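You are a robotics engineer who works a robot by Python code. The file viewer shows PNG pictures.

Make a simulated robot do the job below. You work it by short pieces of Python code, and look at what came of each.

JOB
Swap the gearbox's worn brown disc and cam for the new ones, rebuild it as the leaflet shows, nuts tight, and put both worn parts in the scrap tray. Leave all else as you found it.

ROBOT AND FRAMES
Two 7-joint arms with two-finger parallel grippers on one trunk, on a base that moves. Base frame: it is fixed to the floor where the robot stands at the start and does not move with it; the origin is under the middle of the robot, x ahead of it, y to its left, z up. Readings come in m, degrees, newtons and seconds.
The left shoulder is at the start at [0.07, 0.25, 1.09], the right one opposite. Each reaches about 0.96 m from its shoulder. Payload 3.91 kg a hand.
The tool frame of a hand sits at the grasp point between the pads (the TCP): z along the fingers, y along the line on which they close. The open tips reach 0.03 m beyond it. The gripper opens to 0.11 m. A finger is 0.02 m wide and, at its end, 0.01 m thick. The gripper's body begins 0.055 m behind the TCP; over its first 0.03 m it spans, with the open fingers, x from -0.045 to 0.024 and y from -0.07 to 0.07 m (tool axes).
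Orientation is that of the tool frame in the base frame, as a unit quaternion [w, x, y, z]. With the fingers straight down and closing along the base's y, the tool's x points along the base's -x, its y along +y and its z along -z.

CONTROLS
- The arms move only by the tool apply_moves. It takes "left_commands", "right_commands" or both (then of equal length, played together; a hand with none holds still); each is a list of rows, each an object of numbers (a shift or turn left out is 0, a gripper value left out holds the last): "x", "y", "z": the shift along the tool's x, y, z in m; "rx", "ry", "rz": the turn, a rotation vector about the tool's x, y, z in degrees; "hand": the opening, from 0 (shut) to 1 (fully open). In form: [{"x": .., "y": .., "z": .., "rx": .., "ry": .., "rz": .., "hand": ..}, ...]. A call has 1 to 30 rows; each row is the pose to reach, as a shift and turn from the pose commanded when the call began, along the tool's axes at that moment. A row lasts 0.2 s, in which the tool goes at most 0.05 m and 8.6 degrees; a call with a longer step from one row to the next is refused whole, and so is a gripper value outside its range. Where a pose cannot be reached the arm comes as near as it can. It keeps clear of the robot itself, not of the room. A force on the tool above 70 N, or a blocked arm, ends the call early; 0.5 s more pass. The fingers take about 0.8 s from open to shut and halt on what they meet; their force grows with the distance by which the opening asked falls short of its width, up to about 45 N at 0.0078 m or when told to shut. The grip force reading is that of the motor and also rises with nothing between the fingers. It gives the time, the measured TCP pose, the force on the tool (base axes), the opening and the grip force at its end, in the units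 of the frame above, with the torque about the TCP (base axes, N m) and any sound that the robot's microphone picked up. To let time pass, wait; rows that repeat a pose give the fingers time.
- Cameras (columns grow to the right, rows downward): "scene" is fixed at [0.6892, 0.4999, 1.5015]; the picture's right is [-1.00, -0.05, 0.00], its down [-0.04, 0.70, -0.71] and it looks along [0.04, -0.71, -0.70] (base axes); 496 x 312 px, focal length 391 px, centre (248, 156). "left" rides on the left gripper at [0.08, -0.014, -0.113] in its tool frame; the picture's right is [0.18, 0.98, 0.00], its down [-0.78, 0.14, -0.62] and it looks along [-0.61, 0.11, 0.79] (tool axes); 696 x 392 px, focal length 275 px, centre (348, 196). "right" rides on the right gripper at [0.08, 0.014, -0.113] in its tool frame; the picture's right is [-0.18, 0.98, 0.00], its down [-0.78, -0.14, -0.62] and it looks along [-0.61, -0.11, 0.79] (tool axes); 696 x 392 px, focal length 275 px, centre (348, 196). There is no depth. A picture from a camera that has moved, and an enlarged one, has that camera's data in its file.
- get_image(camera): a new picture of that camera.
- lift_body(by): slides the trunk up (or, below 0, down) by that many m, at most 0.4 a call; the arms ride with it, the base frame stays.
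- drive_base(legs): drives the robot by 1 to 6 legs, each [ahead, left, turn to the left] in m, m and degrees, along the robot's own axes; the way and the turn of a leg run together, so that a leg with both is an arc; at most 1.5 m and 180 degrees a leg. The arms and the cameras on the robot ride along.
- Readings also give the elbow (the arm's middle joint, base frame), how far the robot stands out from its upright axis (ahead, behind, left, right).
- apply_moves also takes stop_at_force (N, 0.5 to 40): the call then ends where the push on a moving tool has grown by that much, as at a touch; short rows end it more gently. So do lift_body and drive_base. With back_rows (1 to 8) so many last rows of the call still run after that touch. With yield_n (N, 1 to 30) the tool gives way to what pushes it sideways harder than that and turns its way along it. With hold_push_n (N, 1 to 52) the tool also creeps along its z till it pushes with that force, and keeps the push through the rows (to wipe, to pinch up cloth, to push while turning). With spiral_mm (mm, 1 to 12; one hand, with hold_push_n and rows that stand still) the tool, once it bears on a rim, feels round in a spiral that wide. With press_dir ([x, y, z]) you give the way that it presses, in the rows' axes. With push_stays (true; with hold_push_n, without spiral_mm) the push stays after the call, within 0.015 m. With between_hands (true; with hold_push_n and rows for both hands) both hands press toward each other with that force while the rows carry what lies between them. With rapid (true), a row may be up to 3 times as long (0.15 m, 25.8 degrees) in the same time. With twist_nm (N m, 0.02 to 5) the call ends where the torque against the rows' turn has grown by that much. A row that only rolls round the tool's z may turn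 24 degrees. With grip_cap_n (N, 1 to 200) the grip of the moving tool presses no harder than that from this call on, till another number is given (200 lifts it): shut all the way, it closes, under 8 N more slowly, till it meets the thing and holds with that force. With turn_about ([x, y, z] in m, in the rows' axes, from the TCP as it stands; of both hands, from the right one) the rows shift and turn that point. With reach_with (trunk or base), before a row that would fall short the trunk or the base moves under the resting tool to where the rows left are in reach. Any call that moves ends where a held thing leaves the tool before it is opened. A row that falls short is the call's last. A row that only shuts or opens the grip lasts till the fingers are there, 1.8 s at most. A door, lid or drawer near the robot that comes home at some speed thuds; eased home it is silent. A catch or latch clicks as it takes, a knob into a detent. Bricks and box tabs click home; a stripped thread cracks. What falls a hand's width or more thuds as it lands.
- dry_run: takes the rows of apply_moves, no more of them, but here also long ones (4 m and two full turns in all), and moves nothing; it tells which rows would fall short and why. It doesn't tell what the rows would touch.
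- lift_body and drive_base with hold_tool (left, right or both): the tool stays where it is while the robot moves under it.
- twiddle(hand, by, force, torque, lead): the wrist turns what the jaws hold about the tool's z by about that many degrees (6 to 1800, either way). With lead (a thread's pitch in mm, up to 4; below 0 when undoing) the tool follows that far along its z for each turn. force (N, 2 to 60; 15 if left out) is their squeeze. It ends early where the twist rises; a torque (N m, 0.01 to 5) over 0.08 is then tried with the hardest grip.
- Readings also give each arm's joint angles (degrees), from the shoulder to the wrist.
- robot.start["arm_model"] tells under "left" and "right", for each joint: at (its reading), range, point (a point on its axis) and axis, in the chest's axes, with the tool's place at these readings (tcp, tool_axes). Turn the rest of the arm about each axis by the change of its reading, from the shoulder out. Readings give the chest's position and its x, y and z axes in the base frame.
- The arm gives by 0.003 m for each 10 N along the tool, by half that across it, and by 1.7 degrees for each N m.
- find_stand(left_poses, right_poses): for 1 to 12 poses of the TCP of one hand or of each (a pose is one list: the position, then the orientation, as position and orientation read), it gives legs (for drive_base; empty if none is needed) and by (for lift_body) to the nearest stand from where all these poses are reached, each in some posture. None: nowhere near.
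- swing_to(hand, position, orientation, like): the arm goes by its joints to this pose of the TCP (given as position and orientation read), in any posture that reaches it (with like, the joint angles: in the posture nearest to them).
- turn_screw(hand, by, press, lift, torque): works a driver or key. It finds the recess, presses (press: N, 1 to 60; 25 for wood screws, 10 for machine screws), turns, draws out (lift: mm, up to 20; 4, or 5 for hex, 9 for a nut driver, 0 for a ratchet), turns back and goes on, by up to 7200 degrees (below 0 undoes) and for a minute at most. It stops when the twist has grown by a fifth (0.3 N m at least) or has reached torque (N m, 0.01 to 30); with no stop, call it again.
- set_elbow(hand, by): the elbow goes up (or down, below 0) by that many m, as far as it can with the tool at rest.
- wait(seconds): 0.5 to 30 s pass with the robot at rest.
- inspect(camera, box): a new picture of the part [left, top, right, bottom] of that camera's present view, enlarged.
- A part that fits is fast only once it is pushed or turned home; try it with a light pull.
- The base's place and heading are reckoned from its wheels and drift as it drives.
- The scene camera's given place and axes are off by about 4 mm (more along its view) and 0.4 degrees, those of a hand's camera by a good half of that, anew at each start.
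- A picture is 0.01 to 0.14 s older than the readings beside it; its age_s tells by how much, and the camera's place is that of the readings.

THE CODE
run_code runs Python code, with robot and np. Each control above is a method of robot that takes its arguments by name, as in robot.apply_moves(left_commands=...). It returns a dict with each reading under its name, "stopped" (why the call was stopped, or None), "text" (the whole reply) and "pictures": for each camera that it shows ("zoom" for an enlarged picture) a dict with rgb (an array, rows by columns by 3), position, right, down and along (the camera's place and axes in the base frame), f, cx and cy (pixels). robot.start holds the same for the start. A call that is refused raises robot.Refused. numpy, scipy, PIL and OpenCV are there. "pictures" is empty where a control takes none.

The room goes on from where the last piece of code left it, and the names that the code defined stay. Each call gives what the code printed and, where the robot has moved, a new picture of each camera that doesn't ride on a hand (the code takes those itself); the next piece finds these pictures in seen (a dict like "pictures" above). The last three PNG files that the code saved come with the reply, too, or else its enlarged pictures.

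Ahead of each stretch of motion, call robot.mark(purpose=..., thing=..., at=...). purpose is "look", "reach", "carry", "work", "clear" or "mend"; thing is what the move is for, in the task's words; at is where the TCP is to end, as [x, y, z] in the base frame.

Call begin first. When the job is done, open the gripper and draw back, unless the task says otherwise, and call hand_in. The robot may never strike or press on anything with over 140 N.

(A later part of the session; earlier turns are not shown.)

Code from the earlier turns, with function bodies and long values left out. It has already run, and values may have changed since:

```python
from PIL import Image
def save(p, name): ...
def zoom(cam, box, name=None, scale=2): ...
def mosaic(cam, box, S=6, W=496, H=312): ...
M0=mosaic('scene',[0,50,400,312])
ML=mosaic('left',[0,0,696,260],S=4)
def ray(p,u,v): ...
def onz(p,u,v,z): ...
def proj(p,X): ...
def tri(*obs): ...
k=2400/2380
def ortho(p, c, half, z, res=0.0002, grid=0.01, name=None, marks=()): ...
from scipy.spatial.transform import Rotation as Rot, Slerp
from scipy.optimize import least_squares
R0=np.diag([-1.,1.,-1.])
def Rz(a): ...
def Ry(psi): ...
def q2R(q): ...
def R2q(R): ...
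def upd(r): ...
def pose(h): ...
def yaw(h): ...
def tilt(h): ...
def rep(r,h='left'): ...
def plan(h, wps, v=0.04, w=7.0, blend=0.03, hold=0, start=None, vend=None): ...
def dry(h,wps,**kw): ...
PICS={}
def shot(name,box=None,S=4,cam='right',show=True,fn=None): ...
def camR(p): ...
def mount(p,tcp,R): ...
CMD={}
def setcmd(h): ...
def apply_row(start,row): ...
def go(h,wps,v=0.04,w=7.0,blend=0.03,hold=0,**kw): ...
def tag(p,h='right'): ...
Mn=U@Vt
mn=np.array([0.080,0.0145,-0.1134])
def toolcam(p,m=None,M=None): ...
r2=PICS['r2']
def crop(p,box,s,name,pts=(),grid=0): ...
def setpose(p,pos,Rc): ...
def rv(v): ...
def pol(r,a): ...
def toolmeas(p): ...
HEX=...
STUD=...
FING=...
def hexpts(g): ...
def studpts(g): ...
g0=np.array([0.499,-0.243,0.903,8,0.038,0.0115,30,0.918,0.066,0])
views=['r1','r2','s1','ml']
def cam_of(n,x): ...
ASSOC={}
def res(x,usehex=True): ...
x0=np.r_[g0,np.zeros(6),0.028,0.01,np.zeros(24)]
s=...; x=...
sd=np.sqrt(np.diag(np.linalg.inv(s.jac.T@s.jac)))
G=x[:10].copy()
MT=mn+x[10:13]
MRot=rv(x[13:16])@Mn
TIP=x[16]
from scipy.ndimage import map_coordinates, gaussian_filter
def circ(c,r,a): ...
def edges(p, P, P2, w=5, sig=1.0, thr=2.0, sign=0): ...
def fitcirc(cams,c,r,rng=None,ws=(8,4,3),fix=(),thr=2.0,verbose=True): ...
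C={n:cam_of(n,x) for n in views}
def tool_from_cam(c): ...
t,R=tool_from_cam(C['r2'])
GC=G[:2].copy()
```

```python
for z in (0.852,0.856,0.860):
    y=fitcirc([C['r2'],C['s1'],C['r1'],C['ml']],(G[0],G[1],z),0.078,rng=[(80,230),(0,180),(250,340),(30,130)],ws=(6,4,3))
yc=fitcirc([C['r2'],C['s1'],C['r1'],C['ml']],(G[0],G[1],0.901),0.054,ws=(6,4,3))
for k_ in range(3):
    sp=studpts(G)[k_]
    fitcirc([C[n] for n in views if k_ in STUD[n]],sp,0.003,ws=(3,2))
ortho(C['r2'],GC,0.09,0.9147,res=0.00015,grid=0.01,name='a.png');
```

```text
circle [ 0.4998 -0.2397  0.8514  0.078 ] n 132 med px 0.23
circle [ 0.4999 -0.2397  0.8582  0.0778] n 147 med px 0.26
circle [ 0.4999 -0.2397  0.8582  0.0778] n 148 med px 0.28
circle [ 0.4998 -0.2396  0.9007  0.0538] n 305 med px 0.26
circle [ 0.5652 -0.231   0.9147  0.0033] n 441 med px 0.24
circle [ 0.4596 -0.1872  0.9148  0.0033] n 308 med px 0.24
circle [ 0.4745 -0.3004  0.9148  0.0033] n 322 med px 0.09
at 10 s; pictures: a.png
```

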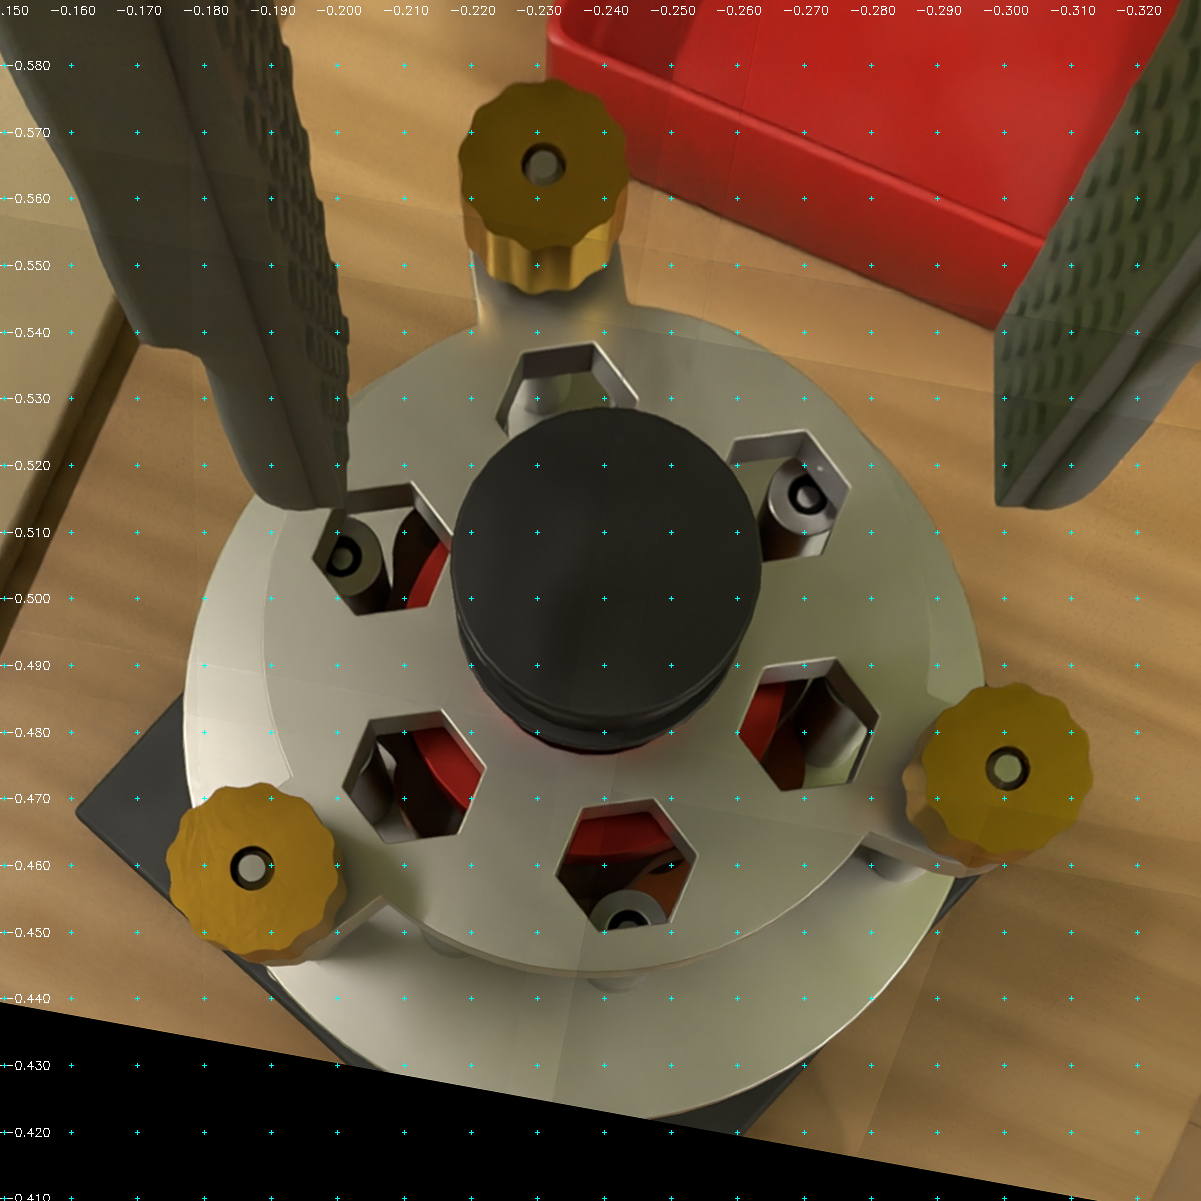

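```python
def Lc(c,r,rg=(0,360),step=None):
    step=step or max(2.0,min(12,np.degrees(0.0012/r))); a=np.concatenate([np.arange(rg[i],rg[i+1],step) for i in range(0,len(rg),2)])
    return circ(c,r,a),circ(c,r,a+0.5)
def Ls(a,b,n=8,m=0.12):
    a=np.array(a);b=np.array(b);t=np.linspace(m,1-m,n)[:,None]; P=a+(b-a)*t; return P,P+(b-a)*0.01
def cat(Ls_): return np.concatenate([l[0] for l in Ls_]),np.concatenate([l[1] for l in Ls_])
ZP=0.8582
STUDS=np.array([[0.5652,-0.231,0.9147],[0.4596,-0.1872,0.9147],[0.4745,-0.3004,0.9147]]); GC=STUDS.mean(0)[:2]
hp=hexpts(G)
LM={'plate':Lc((*GC,ZP),0.0778),'cover':Lc((*GC,0.9007),0.0538),'hex':cat([Ls(hp[6*k_+j],hp[6*k_+(j+1)%6],5,0.2) for k_ in range(6) for j in range(6)])}
for k_ in range(3): LM['nut%d'%k_]=Lc(STUDS[k_],0.0033)
def cam_at(p,t,R): return setpose(p,t+R@MT,R@MRot)
def selfmask(p,c_t,c_R,P):
    # True where the point is not hidden by the hand itself
    Pt=(P-c_t)@c_R; o=MT; d=Pt-o; ok=np.ones(len(P),bool); hw=p['open']/2
    for s in np.linspace(0.3,0.995,120):
        q=o+d*s
        ok&=~((np.abs(q[:,0])<0.0115)&(np.abs(q[:,1])>hw-0.001)&(np.abs(q[:,1])<hw+np.where(q[:,2]>0.003,0.0115,0.018))&(q[:,2]<TIP+0.001))
        ok&=~((q[:,0]<0.026)&(q[:,0]>-0.045)&(np.abs(q[:,1])<0.072)&(q[:,2]<-0.053)&(q[:,2]>-0.1))
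    return ok
def locate(p,names,search=0.003,name=None,init=None,sp=0.0008,sr=0.0015,verbose=True):
    P,P2=cat([LM[n] if isinstance(n,str) else n for n in names]); t0,Rr=toolmeas(p)
    m=selfmask(p,t0,Rr,P); P=P[m]; P2=P2[m]
    sm=gaussian_filter(p['rgb'].astype(np.float32),(1.5,1.5,0)); gy,gx=np.gradient(sm,axis=(0,1))
    c=cam_at(p,t0,Rr); u=proj(c,P); tt=proj(c,P2)-u; tt/=np.linalg.norm(tt,axis=1)[:,None]
    best=(-1,None); H_,W_=sm.shape[:2]
    rr_=np.arange(-search,search+1e-6,0.0003)
    for dz in (-0.001,0,0.001):
      for dx in rr_:
        for dy in rr_:
            uu=np.round(proj(c,P-[dx,dy,dz])).astype(int); ok=(uu[:,0]>=0)&(uu[:,0]<W_)&(uu[:,1]>=0)&(uu[:,1]<H_)
            g=np.linalg.norm(gx[uu[ok,1],uu[ok,0]]*tt[ok,1:2]-gy[uu[ok,1],uu[ok,0]]*tt[ok,0:1],axis=1)
            sc=np.minimum(g,8).sum()
            if sc>best[0]: best=(sc,(dx,dy,dz))
    d=np.r_[best[1],0,0,0]
    for w in(6,4,3):
        c=cam_at(p,t0+d[:3],rv(d[3:])@Rr); c['_sm']=p.get('_sm'); c['_sig']=p.get('_sig')
        q,nn,ok=edges(c,P,P2,w); p['_sm']=c['_sm']; p['_sig']=c['_sig']
        def f(d):
            e=((proj(cam_at(p,t0+d[:3],rv(d[3:])@Rr),P[ok])-q[ok])*nn[ok]).sum(1)
            e=np.sign(e)*np.sqrt(np.log1p((e/0.8)**2))*0.35
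            return np.r_[e,d[:3]/sp,d[3:]/sr]
        s=least_squares(f,d,x_scale=0.001); d=s.x
    t=t0+d[:3]; R=rv(d[3:])@Rr; c=cam_at(p,t,R); e=((proj(c,P[ok])-q[ok])*nn[ok]).sum(1)
    p['loc']=(t,R); p['obs']=(P[ok],q[ok],nn[ok])
    if verbose: print('located',t.round(5),'rot',Rot.from_matrix(R@R0.T).as_rotvec(degrees=True).round(2),'| vs meas mm',(d[:3]*1000).round(2),'vs cmd mm',((t-p['cmd'][0])*1000).round(2) if p.get('cmd') else None,'n',ok.sum(),'med %.2f'%np.median(np.abs(e)))
    if name: crop(c,(0,0,W_,H_),1,name,proj(c,P[ok]))
    return c
COV=['plate','cover','hex','nut0','nut1','nut2']
for n in('r1','r2','r3'): C[n]=locate(PICS[n],COV)
```

```text
located [ 0.5186 -0.3853  1.059 ] rot [-0.01  0.19 -0.23] | vs meas mm [-0.47 -0.21 -0.3 ] vs cmd mm None n 331 med 0.26
located [ 0.4974 -0.244   0.9945] rot [ 0.1   0.37 -0.21] | vs meas mm [0.4  0.13 0.37] vs cmd mm [-1.63 -1.01 -0.5 ] n 468 med 0.49
located [ 0.4986 -0.2402  0.9409] rot [ 0.13  0.02 -0.15] | vs meas mm [-0.79  0.12 -0.17] vs cmd mm [-1.12 -0.75  0.4 ] n 358 med 0.73
at 10 s; pictures: none, as the robot has not moved
```

```python
CMD['right']=PICS['r3']['loc']
go('right',[((GC[0],GC[1],0.9405),0,0.048)])
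def grip(h,val=0.0,**kw):
    r=upd(robot.apply_moves(**{h+'_commands':[{'hand':val/0.11}]},**kw)); rep(r,h); return r
grip('right',0,grip_cap_n=30)
p=shot('r4',[170,0,530,262],S=4)
C['r4']=locate(p,COV)
```

```text
t 11.0 stop None | p [ 0.4998 -0.2394  0.9411] yaw 0.34 tilt [ 0.11 -0.11] F [-0.6, -0.5, -0.6] T [-0.03, 0.0, 0.0] open 0.0477 gf 0.0
    right joints allow a turn about the tool's z of: [130.0, -210.0]
    meas-cmd mm [0.  0.1 0.6] deg [0.11 0.11 0.34]
t 11.7 stop None | p [ 0.5008 -0.2401  0.9395] yaw 0.34 tilt [-0.23  0.23] F [-0.7, 0.6, -0.2] T [0.0, -0.01, -0.01] open 0.0425 gf 26.3
    right joints allow a turn about the tool's z of: [130.0, -210.0]
located [ 0.5003 -0.2394  0.9405] rot [-0.12 -0.15  0.31] | vs meas mm [-0.47  0.52 -0.04] vs cmd mm [0.52 0.16 0.05] n 358 med 0.55
at 12 s; pictures: scene, r4.png
```

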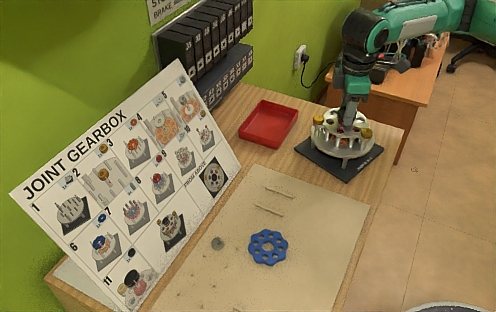

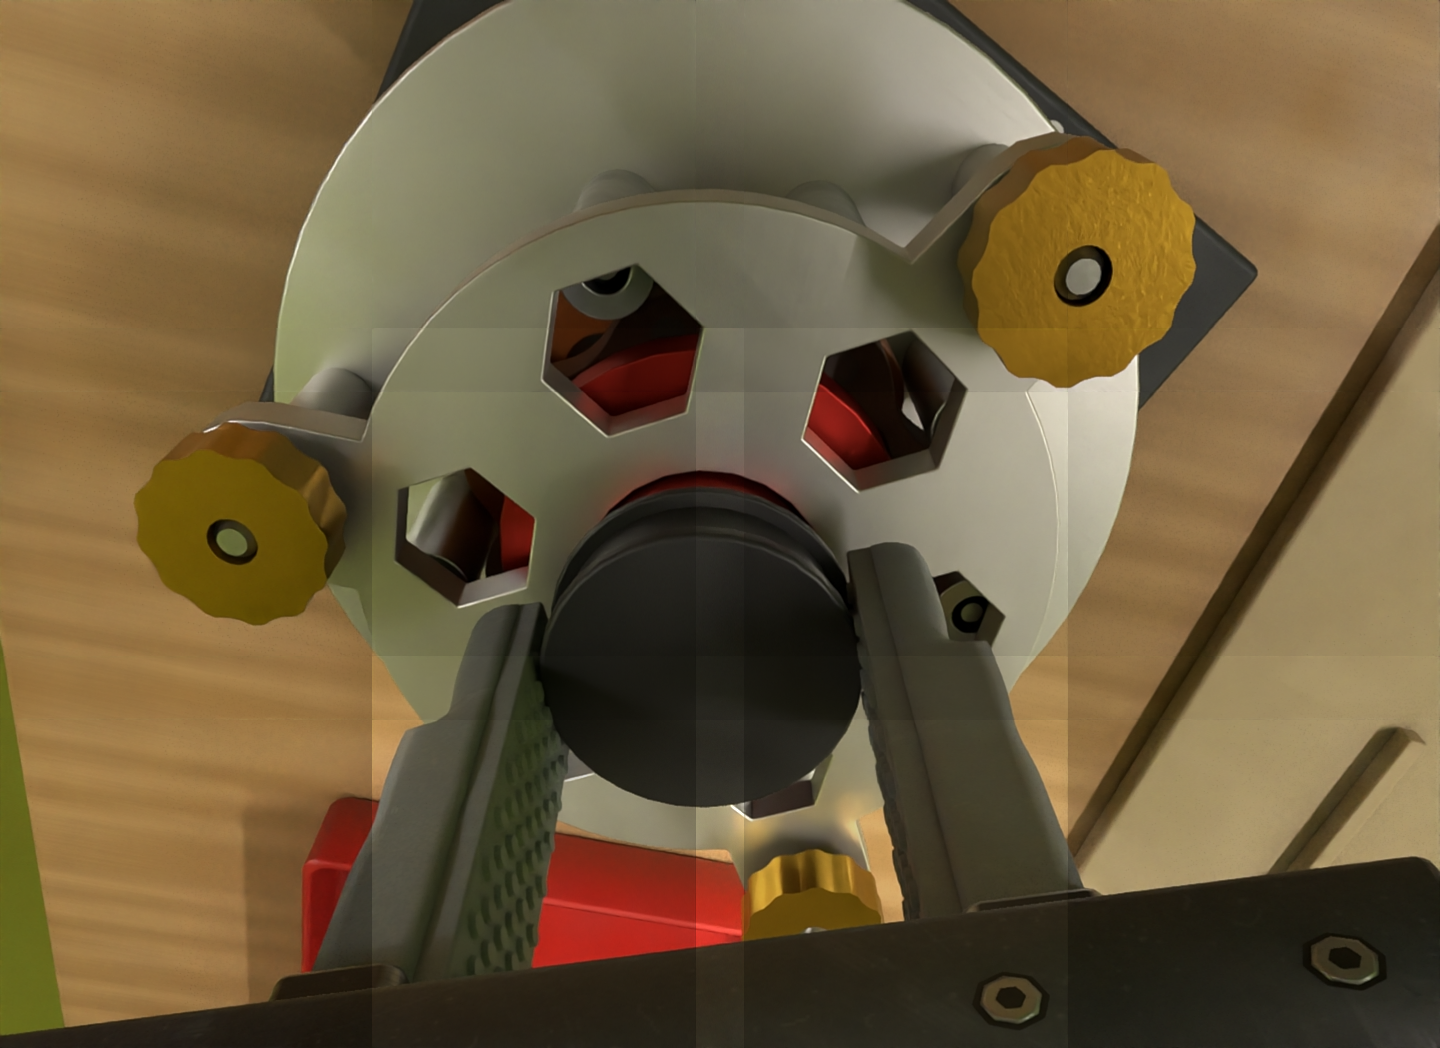

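```python
KNOB_GRIP=PICS['r4']['loc']
robot.mark(purpose='work',thing='pull the black cap off',at=[GC[0],GC[1],0.965])
go('right',[((GC[0],GC[1],0.965),0)],v=0.008,stop_at_force=20)
MS=mosaic('scene',[305,95,385,147]); Image.fromarray(MS['rgb']).resize((1440,936),Image.LANCZOS).save('s.png')
p=shot('r5',[170,0,530,262],S=4)
```

```text
t 13.4 stop None | p [ 0.5    -0.2389  0.965 ] yaw 0.34 tilt [-0.23  0.23] F [-0.2, 0.8, 0.7] T [-0.01, 0.01, 0.0] open 0.0425 gf 26.1
    right joints allow a turn about the tool's z of: [130.0, -210.0] / heard: pop
    meas-cmd mm [0.2 0.6 0. ] deg [-0.23 -0.23  0.34]
at 13 s; pictures: scene, s.png, r5.png
```

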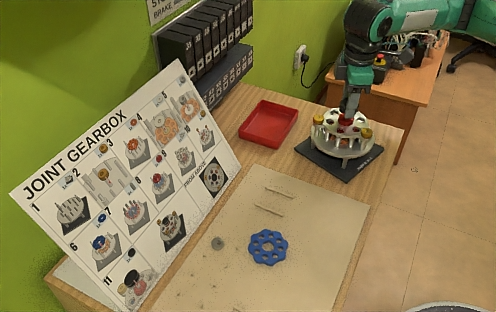

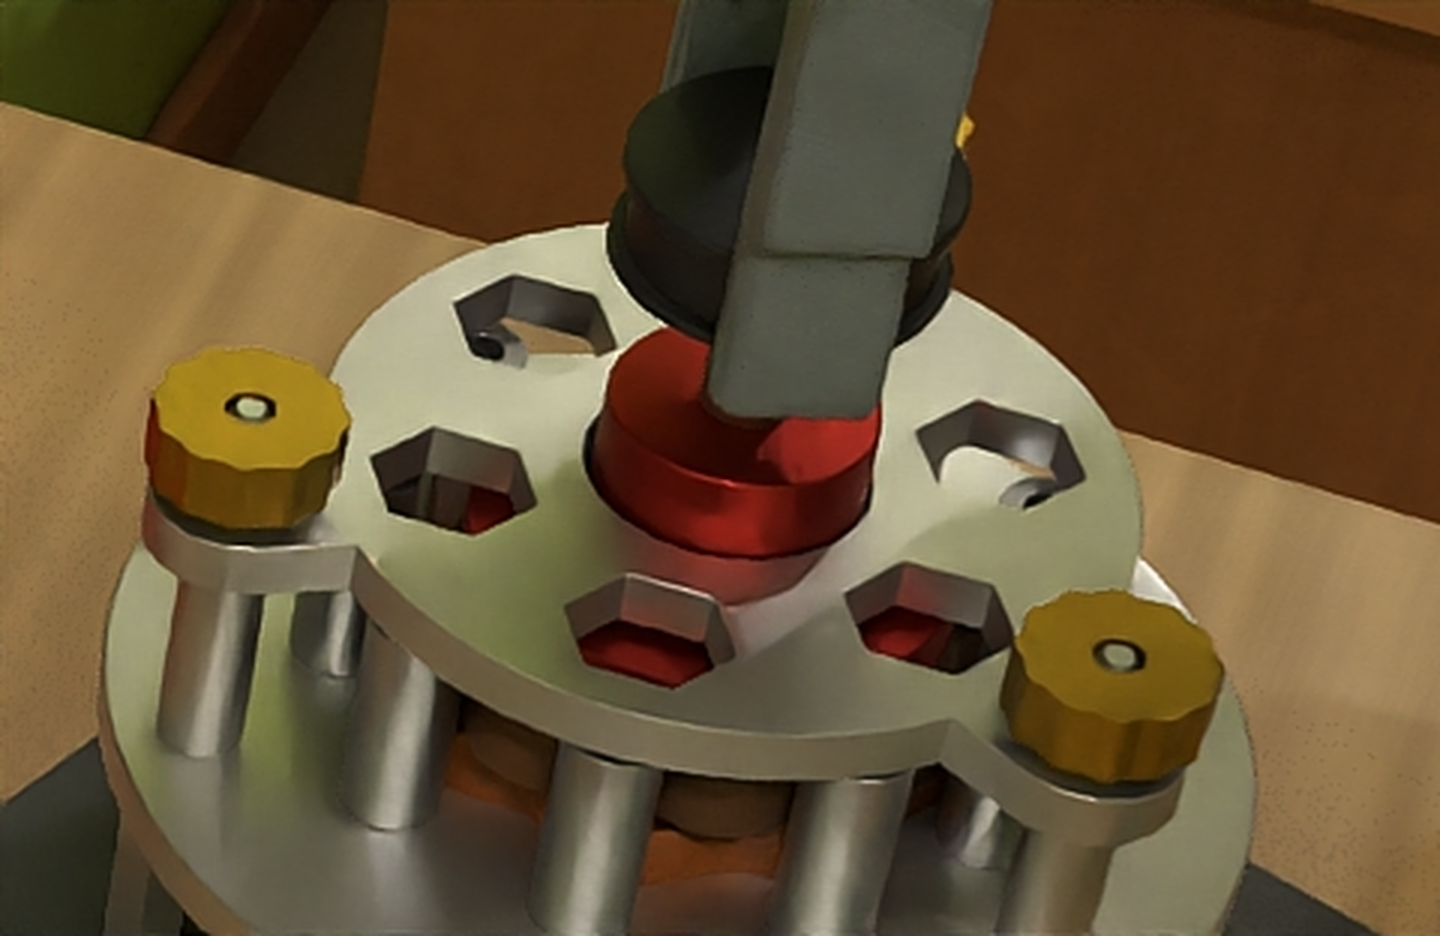

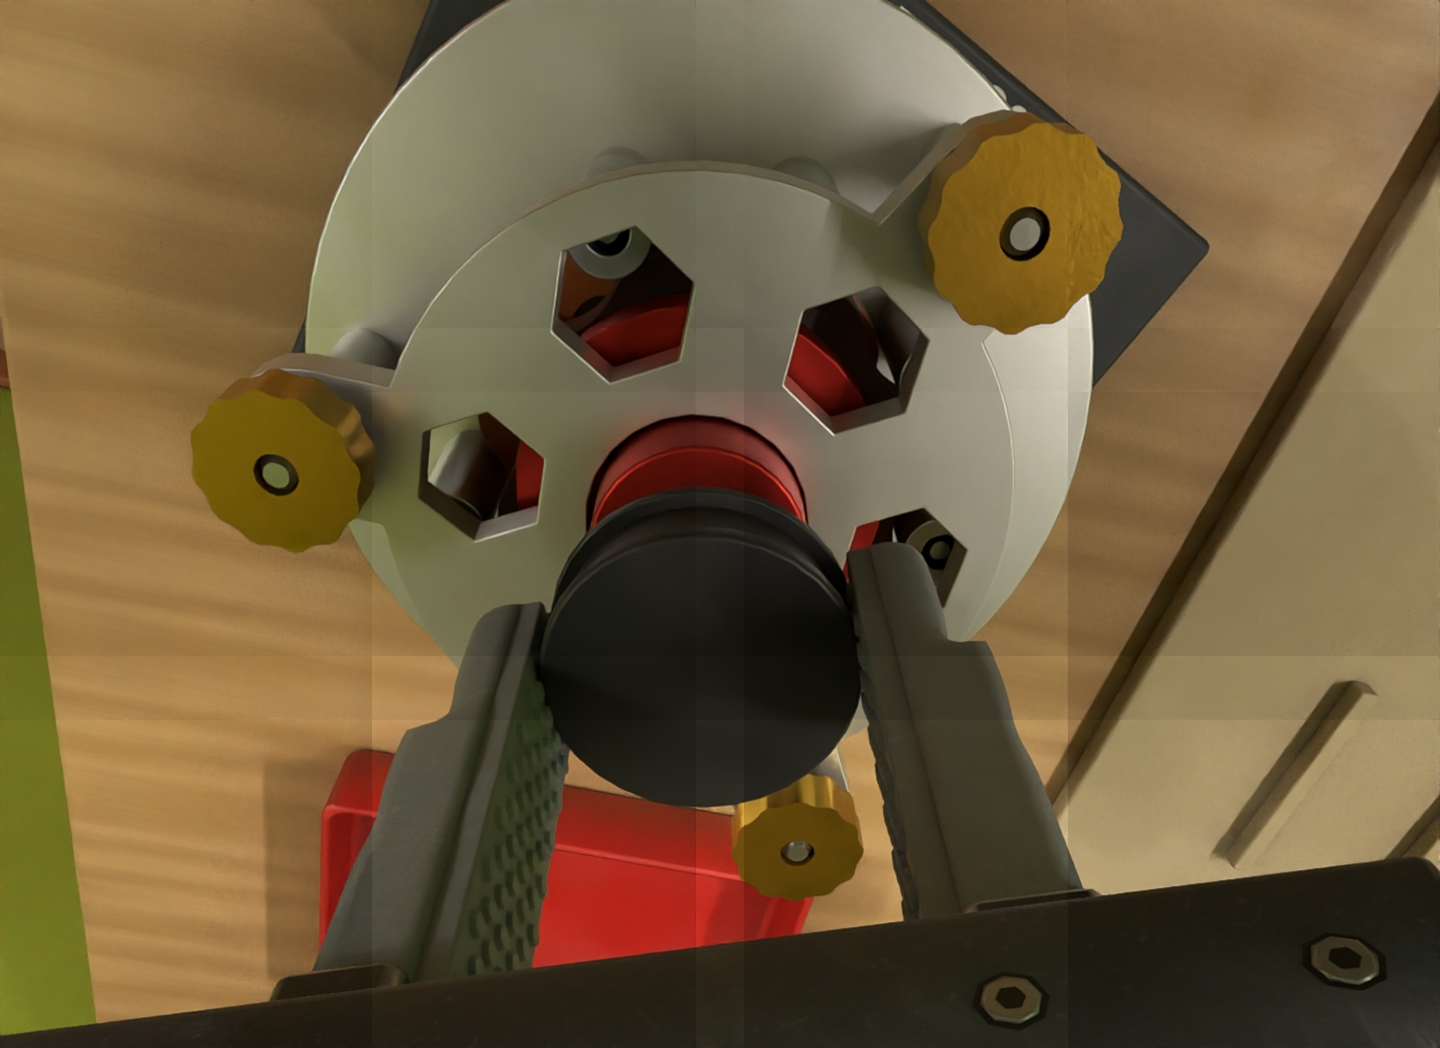

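```python
C['r5']=locate(PICS['r5'],COV)
SC_pos=np.array(C['s1']['position']); SC_R=camR(C['s1'])
def sc(p): return setpose(p,SC_pos,SC_R)
M0c=sc(M0)
print('rail ends',tri((M0c,1745*k,873*k),(C['ml'],1283,678),(C['r1'],1000,419)))
print('mat corner',tri((M0c,2201*k,932*k),(C['ml'],1407,94)), tri((M0c,1517*k,675*k),(C['ml'],972,827)))
y=fitcirc([M0c,C['ml']],(0.6745,0.061,0.8125),0.0128,ws=(8,5,3))
y=fitcirc([M0c,C['ml']],(0.6745,0.061,0.816),0.0128,ws=(8,5,3))
print('cam hole',tri((M0c,1150+489/3,1000+464/3),(C['r1'],1228,745)))
print('base',tri((C['s1'],797/2,1104/2),(C['r2'],1186,231),(C['ml'],1133,232)))
ortho(M0c,(0.63,0.0),(0.22,0.22),0.805,res=0.0004,grid=0.02,name='a.png');
```

```text
located [ 0.5003 -0.2377  0.9643] rot [-0.16 -0.18  0.31] | vs meas mm [ 0.35  0.67 -0.24] vs cmd mm [ 0.52  1.79 -0.71] n 360 med 0.50
rail ends (array([ 0.6217, -0.0694,  0.8136]), [0.0008345197964956515, 0.0014145432504045774, 0.0010473870611385086])
mat corner (array([ 0.451 , -0.0586,  0.8048]), [0.0001561488385749247, 0.00015614883857507296]) (array([ 0.7126, -0.1756,  0.8091]), [0.000178759956683412, 0.000178759956683267])
circle [0.6759 0.0604 0.8136 0.0131] n 159 med px 0.23
circle [0.6759 0.0604 0.8136 0.0131] n 158 med px 0.22
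cam hole (array([0.7752, 0.0613, 0.818 ]), [0.00019249540541986296, 0.00019249540541982428])
base (array([ 0.4949, -0.1241,  0.8103]), [0.0009666733404190344, 0.00012673097968801745, 0.000960192233064339])
at 13 s; pictures: a.png
```

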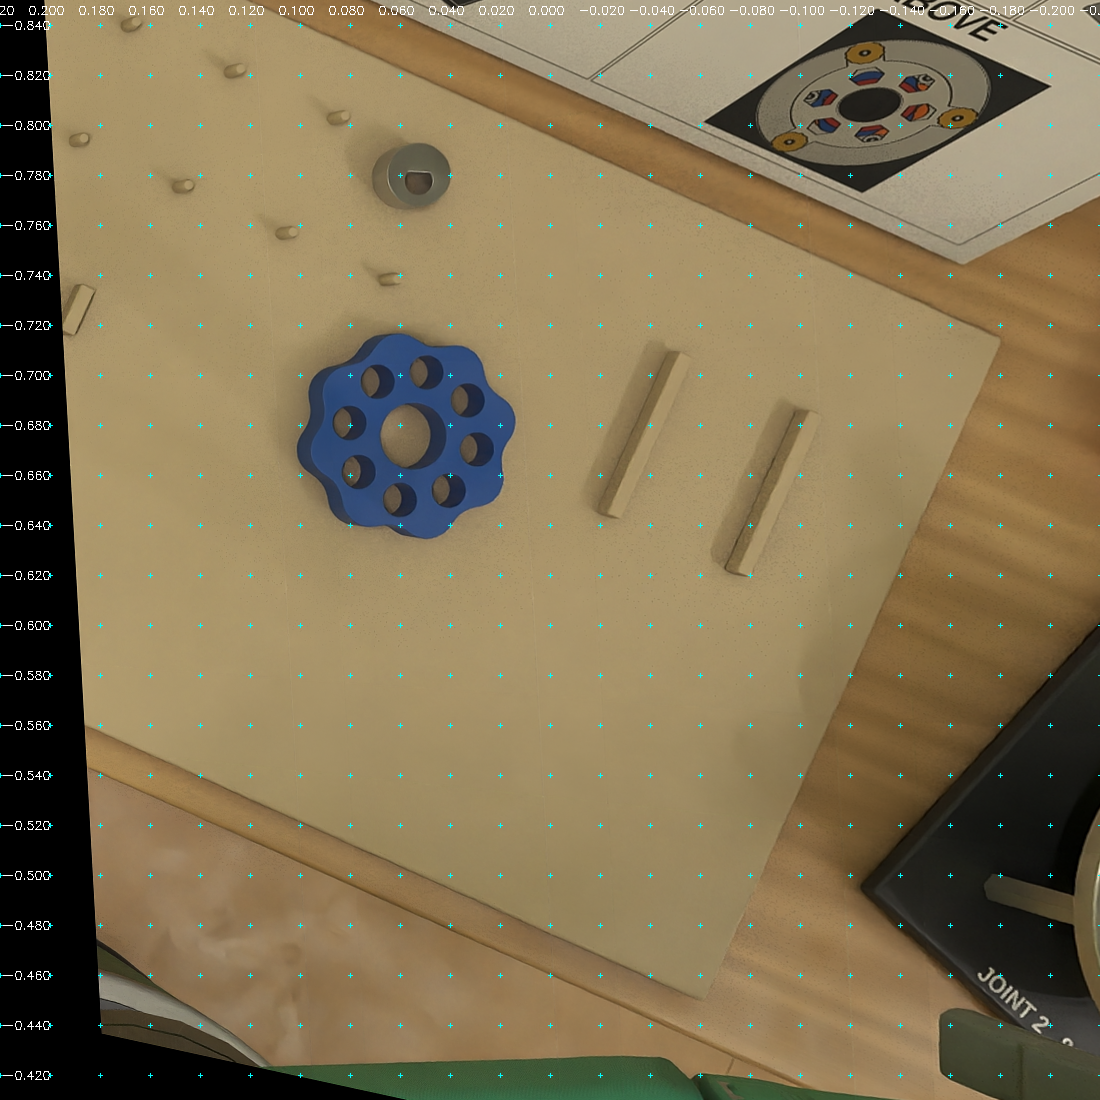

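```python
def gbcheck(extra=()):
    m=sc(mosaic('scene',[305,112,387,164]))
    y=fitcirc([m],(*GC,ZP),0.0778,rng=[(20,170)],fix='zr',ws=(5,3),verbose=False)
    print('gearbox shift by scene cam, mm',((y[:2]-GB0)*1000).round(2)); return m
GB0=fitcirc([C['s1']],(*GC,ZP),0.0778,rng=[(20,170)],fix='zr',ws=(5,3))[:2]
gbcheck()
PK={'knob':(0.507,-0.033)}
robot.mark(purpose='carry',thing='black cap, to the mat',at=[*PK['knob'],0.832])
go('right',[((0.502,-0.15,0.975),0),((*PK['knob'],0.94),0),((*PK['knob'],0.839),0)],blend=0.05)
go('right',[((*PK['knob'],0.828),0)],v=0.002,stop_at_force=3)
p=shot('k1',[230,60,470,230],S=4)
```

```text
circle [ 0.5002 -0.2397  0.8582  0.0778] n 48 med px 0.25
gearbox shift by scene cam, mm [-0.01  0.  ]
t 15.9 stop None | p [ 0.5071 -0.0319  0.8387] yaw 0.23 tilt [-0.11 -0.  ] F [0.8, 0.5, 0.0] T [0.01, 0.01, 0.02] open 0.0425 gf 25.7
    right joints allow a turn about the tool's z of: [110.0, -250.0]
    meas-cmd mm [ 0.1  1.1 -0.3] deg [ 0.   -0.11  0.23]
t 17.0 stop stopped in row 3 (right hand): the force on the tool changed by as much as was asked; the commanded pose now lies on the row's line, as far along as the tool got | p [ 0.5067 -0.0315  0.8385] yaw 0.23 tilt [-0.11 -0.  ] F [0.2, -0.4, 0.0] T [0.0, -0.01, 0.01] open 0.0425 gf 25.9
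    right joints allow a turn about the tool's z of: [110.0, -250.0] / stopped in row 3 (right hand): the force on the tool changed by as much as was asked; the commanded pose now lies on the row's line, as far along as the tool got
    meas-cmd mm [-0.3  1.5 10.5] deg [ 0.   -0.11  0.23]
    (cmd reset)
at 17 s; pictures: scene, k1.png
```

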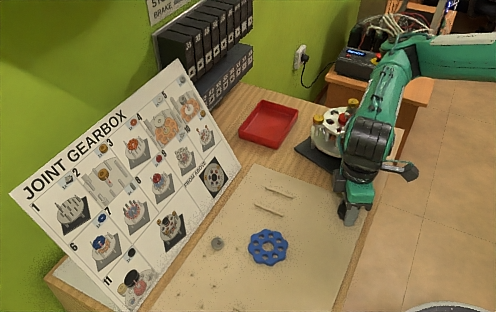

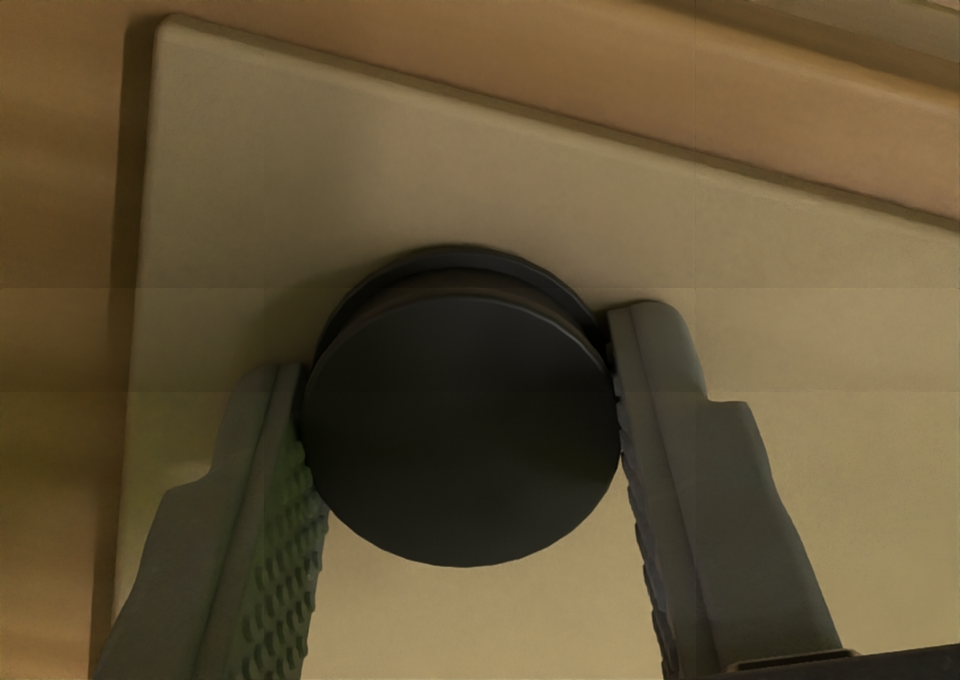

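```python
c=cam_at(p,*toolmeas(p))
print(tri((M0c,2201*k,932*k),(c,166,25)), tri((C['ml'],1407,94),(c,166,25)))
MS=sc(mosaic('scene',[318,185,400,237])); Image.fromarray(MS['rgb']).resize((1476,936),Image.LANCZOS).save('s.png')
```

```text
(array([ 0.4524, -0.0582,  0.8068]), [0.0014531070253555654, 0.0014531070253555906]) (array([ 0.4517, -0.0586,  0.8103]), [0.0011224026706435249, 0.0011224026706434906])
at 17 s; pictures: s.png
```

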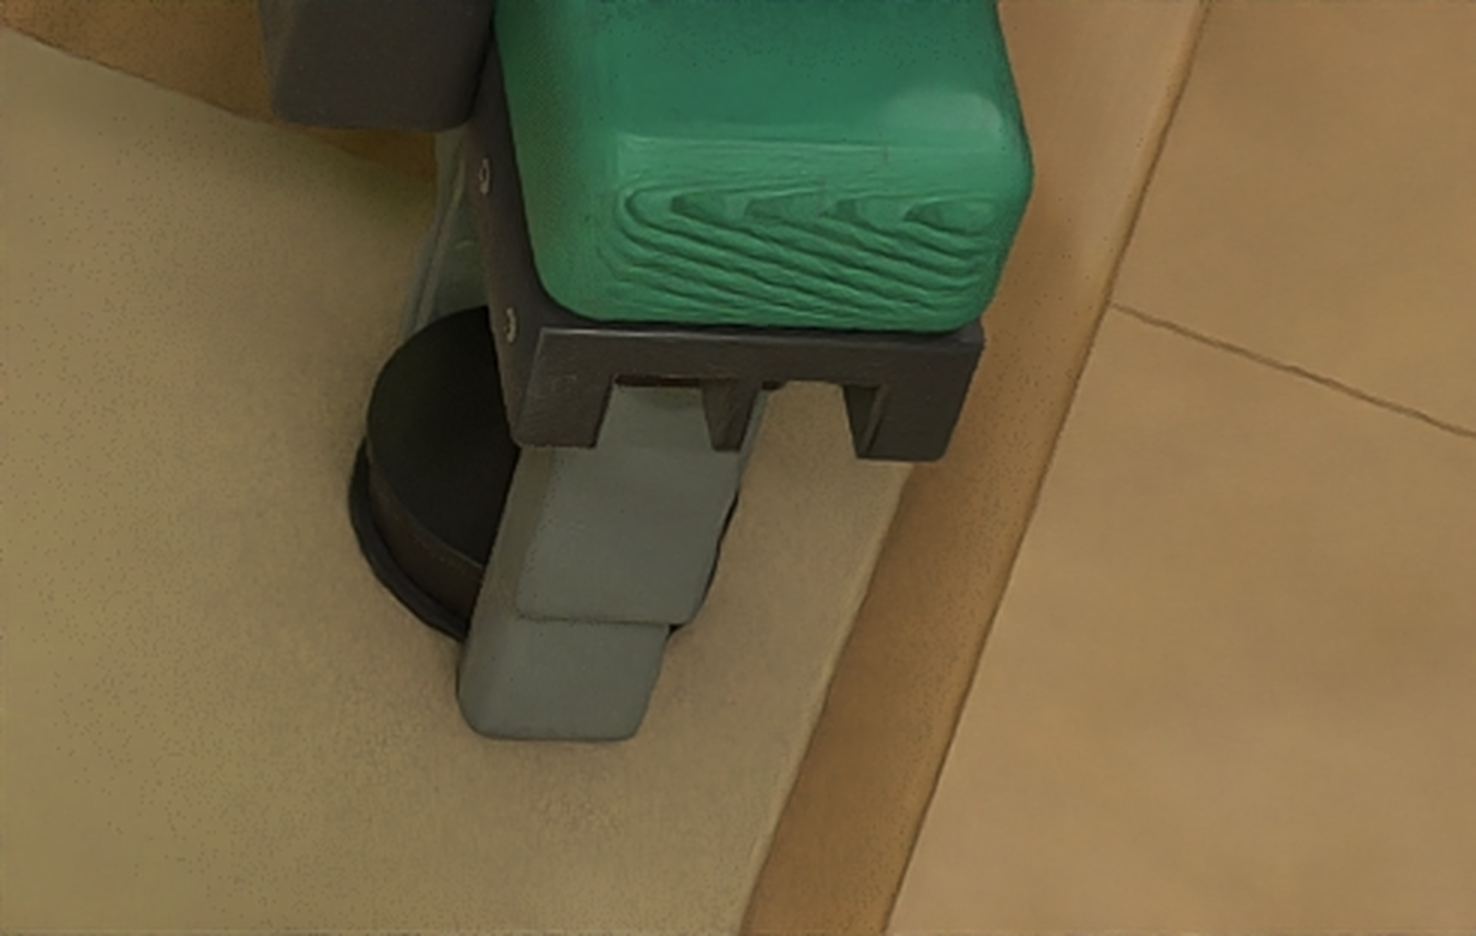

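```python
t,R=CMD['right']
go('right',[((t[0],t[1],t[2]-0.004),0)],v=0.001,stop_at_force=4)
```

```text
t 18.4 stop stopped in row 4 (right hand): the force on the tool changed by as much as was asked; the commanded pose now lies on the row's line, as far along as the tool got | p [ 0.5076 -0.0312  0.8374] yaw 0.23 tilt [-0.11 -0.  ] F [-0.3, 0.1, -0.3] T [0.01, -0.02, 0.01] open 0.0425 gf 26.5
    right joints allow a turn about the tool's z of: [110.0, -250.0] / stopped in row 4 (right hand): the force on the tool changed by as much as was asked; the commanded pose now lies on the row's line, as far along as the tool got
    meas-cmd mm [0.9 0.3 2.9] deg [ 0.   -0.11  0.23]
    (cmd reset)
at 18 s; pictures: scene
```

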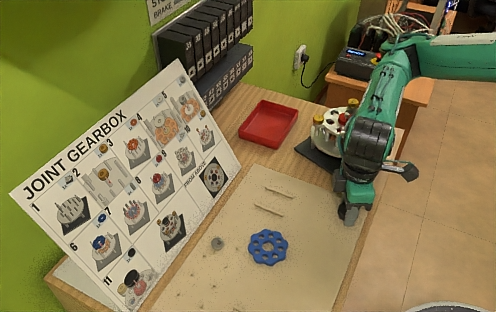

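```python
ZM=0.8373  # TCP height with the tips on the mat
t,R=CMD['right']; PK['knob']=tuple(t[:2])
robot.mark(purpose='clear',thing='black cap',at=[t[0],t[1],0.87])
grip('right',0.056)
robot.mark(purpose='reach',thing='first nut',at=[*STUDS[1][:2],0.931])
go('right',[((t[0],t[1],0.88),0,0.056),((0.495,-0.07,0.97),30,0.045),((*STUDS[1][:2],0.975),80,0.04),((*STUDS[1][:2],0.955),80,0.04)],blend=0.04)
p=shot('n1',[120,0,580,262],S=4)
C['n1']=locate(p,COV,search=0.004)
```

```text
t 18.9 stop None | p [ 0.507  -0.0323  0.8395] yaw 0.23 tilt [-0.11 -0.  ] F [0.2, -0.3, 0.6] T [-0.02, 0.01, 0.04] open 0.0562 gf 0.1
    right joints allow a turn about the tool's z of: [110.0, -250.0]
t 22.3 stop None | p [ 0.4602 -0.1899  0.9566] yaw 80.02 tilt [0.01 0.16] F [-0.2, 0.5, 0.7] T [-0.01, 0.03, 0.0] open 0.0398 gf 0.0
    right joints allow a turn about the tool's z of: [200.0, -140.0]
    meas-cmd mm [ 0.6 -2.7  1.6] deg [-0.16  0.01  0.02]
located [ 0.4604 -0.1905  0.9583] rot [-0.08  0.2  80.11] | vs meas mm [-0.37 -0.58  1.23] vs cmd mm [ 0.84 -3.34  3.27] n 385 med 0.53
at 22 s; pictures: scene, n1.png
```

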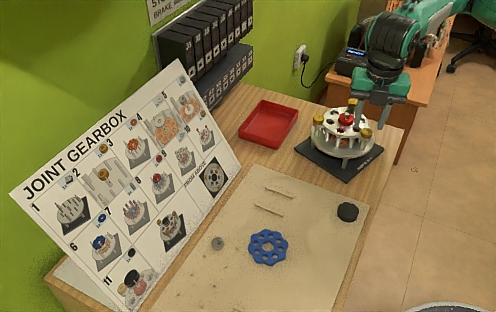

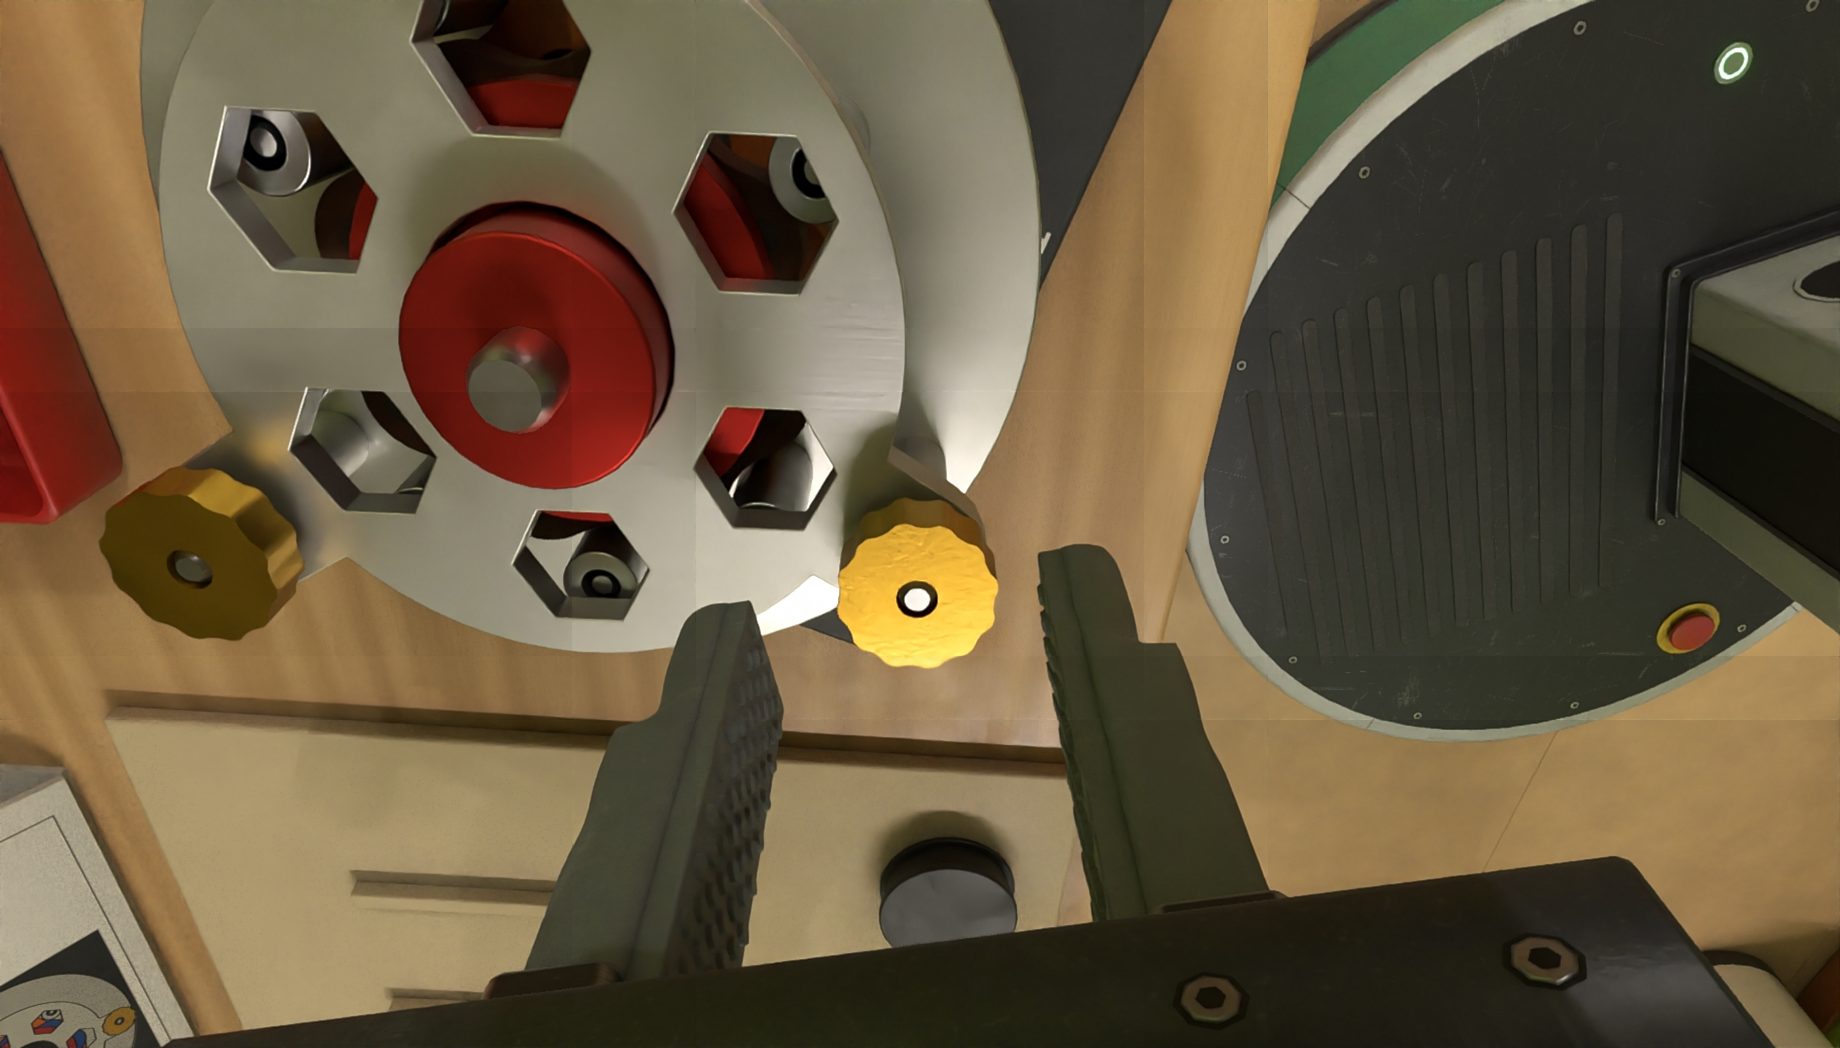

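```python
FING['r3']=[((1,-1),(695,612)),((-1,-1),(731,720)),((1,1),(1099,544))]
FING['n1']=[((1,-1),(750,601)),((-1,-1),(783,712)),((1,1),(1039,553))]
def BA(names,update=False):
    global MT,MRot,TIP
    piv=np.array([*GC,0.9])
    def f(x):
        mt=mn+x[:3]; mr=rv(x[3:6])@Mn; out=[x[:3]/0.002,x[3:6]/0.004,[(x[6]-0.028)/0.003,(x[7]-0.0098)/0.0005,x[11]/0.02]]
        for i,n in enumerate(names):
            p=PICS[n]; d=x[14+6*i:20+6*i]; t,R=toolmeas(p); t=t+d[:3]; R=rv(d[3:])@R
            P,q,nn=p['obs']; P=piv+(P-piv)@rv([0,0,x[12]]).T*(1+x[11])+x[8:11]
            e=((proj(setpose(p,t+R@mt,R@mr),P)-q)*nn).sum(1)
            out+=[np.sign(e)*np.sqrt(np.log1p((e/0.8)**2))*0.35,d[:3]/0.0005,d[3:]/0.001]
        for n in FING:
            tc=toolcam(PICS[n],mt,mr)
            for (sx,sy),q in FING[n]: out.append((proj(tc,[sx*x[7],sy*(PICS[n]['open']/2+x[13]),x[6]])-q)/3.0)
        out.append([x[13]/0.0004])
        return np.concatenate(out)
    x0=np.r_[MT-mn,Rot.from_matrix(MRot@Mn.T).as_rotvec(),TIP,0.0098,np.zeros(6)]
    for n in names:
        t,R=toolmeas(PICS[n]); tl,Rl=PICS[n]['loc']; x0=np.r_[x0,tl-t,Rot.from_matrix(Rl@R.T).as_rotvec()]
    s=least_squares(f,x0,x_scale=0.001); x=s.x; sd=np.sqrt(np.diag(np.linalg.inv(s.jac.T@s.jac)))
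    print('mount mm',x[:3]*1e3,'+-',sd[:3]*1e3,'(was',x0[:3]*1e3,')\nrot mrad',x[3:6]*1e3,'+-',sd[3:6]*1e3,'(was',x0[3:6]*1e3,')\ntip',x[6],sd[6],'hw',x[7],'open',x[13],'\ngearbox shift mm',x[8:11]*1e3,'+-',sd[8:11]*1e3,'scale',x[11],sd[11],'yaw',np.degrees(x[12]))
    print((x[14:].reshape(-1,6)*1e3).round(2))
    return x
xb=BA(['r1','r2','r3','r4','r5','n1'])
```

```text
mount mm [0.0513 1.237  0.3199] +- [0.3719 0.2361 1.676 ] (was [-0.3556  1.2404  0.3885] )
rot mrad [ 0.5735  3.6615 -2.2714] +- [0.674  0.7291 2.1643] (was [ 1.9402  2.8147 -3.255 ] )
tip 0.027152637550618187 0.0017215166812952283 hw 0.009786693413470816 open 0.00046888356316641776 
gearbox shift mm [-0.3689 -0.1133  0.1198] +- [0.4303 0.2394 1.7838] scale -0.0014515046714701173 0.0031597097152754237 yaw -0.051839737893161944
[[-0.25 -0.37 -0.6  -0.76 -0.13  0.15]
 [ 0.69 -0.13  0.21  0.12 -0.14  0.09]
 [-0.52 -0.13 -0.25 -0.23  0.4  -0.36]
 [-0.19  0.27 -0.13  0.17  0.39  0.15]
 [ 0.63  0.42 -0.34  0.44 -0.14 -0.22]
 [-0.37 -0.06  1.1   0.2   0.16  0.27]]
at 22 s; pictures: none, as the robot has not moved
```

```python
def applyBA(x,names):
    global MT,MRot,TIP,GC,ZP,STUDS,SC_pos,SC_R,GB0
    piv=np.array([*GC,0.9]); Rg=rv([0,0,x[12]])
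    T=lambda P: piv+(np.asarray(P)-piv)@Rg.T*(1+x[11])+x[8:11]
    MT=mn+x[:3]; MRot=rv(x[3:6])@Mn; TIP=x[6]
    for n in LM: LM[n]=(T(LM[n][0]),T(LM[n][1]))
    STUDS=T(STUDS); ZP=T([*GC,ZP])[2]; GB0=T([*GB0,ZP])[:2]; GC=STUDS.mean(0)[:2]; SC_pos=T(SC_pos); SC_R=Rg@SC_R
    for i,n in enumerate(names):
        p=PICS[n]; d=x[14+6*i:20+6*i]; t,R=toolmeas(p); p['loc']=(t+d[:3],rv(d[3:])@R); p['obs']=(T(p['obs'][0]),)+p['obs'][1:]; C[n]=cam_at(p,*p['loc'])
BAN=['r1','r2','r3','r4','r5','n1']
applyBA(xb,BAN); print(STUDS,GC,ZP,PICS['n1']['loc'][0])
def go(h,wps,v=0.04,w=7.0,blend=0.03,hold=0,**kw):
    rows=plan(h,wps,v,w,blend,hold,start=CMD[h])
    assert len(rows)<=30,len(rows)
    r=upd(robot.apply_moves(**{h+'_commands':rows},**kw)); rep(r,h)
    CMD[h]=apply_row(CMD[h],rows[-1])
    e=pose(h)[0]-CMD[h][0]; er=Rot.from_matrix(pose(h)[1]@CMD[h][1].T).as_rotvec(degrees=True)
    print('    meas-cmd mm',(e*1000).round(1),'deg',er.round(2))
    if r.get('stopped') or 'hold_push_n' in kw: CMD[h]=(np.r_[CMD[h][0][:2],pose(h)[0][2]],CMD[h][1]); print('    (cmd z reset)')
    return r
def rep(r,h='right'):
    print('t',r.get('t'),'| p',np.array(r[h+'_position']),'yaw %.2f'%yaw(h),'tilt',tilt(h).round(2),'F',r[h+'_force'],'T',r[h+'_ft_torque'],'open',r[h+'_opening'],'gf',r[h+'_grip_force'])
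    extra=[l for l in r['text'].split('\n') if not any(l.startswith(s) for s in('t:','left_','right_','trunk travel','robot x','stands out','chest','right joints allow'))]
    if extra: print('   ',' / '.join(extra))
CMD['right']=PICS['n1']['loc']
ZN=0.9045+TIP
go('right',[((*STUDS[1][:2],0.946),80,0.037),((*STUDS[1][:2],ZN),80,0.035)],v=0.02)
p=shot('n2',[120,0,470,230],S=4)
C['n2']=locate(p,COV,search=0.003)
```

```text
[[ 0.5647 -0.2312  0.9148]
 [ 0.4593 -0.1874  0.9148]
 [ 0.4741 -0.3004  0.9148]] [ 0.4994 -0.2396] 0.8583804739550369 [ 0.4604 -0.19    0.9581]
t 23.1 | p [ 0.4593 -0.1867  0.9285] yaw 80.02 tilt [-0.31  0.19] F [0.3, -0.5, 0.1] T [0.01, 0.02, -0.01] open 0.0342 gf 0.0
    meas-cmd mm [-0.   0.7 -3.2] deg [-0.19 -0.31  0.02]
located [ 0.4591 -0.1867  0.931 ] rot [-0.34 -0.05 80.06] | vs meas mm [-0.55  0.1   1.87] vs cmd mm [-0.28  0.62 -0.61] n 327 med 0.50
at 23 s; pictures: scene, n2.png
```

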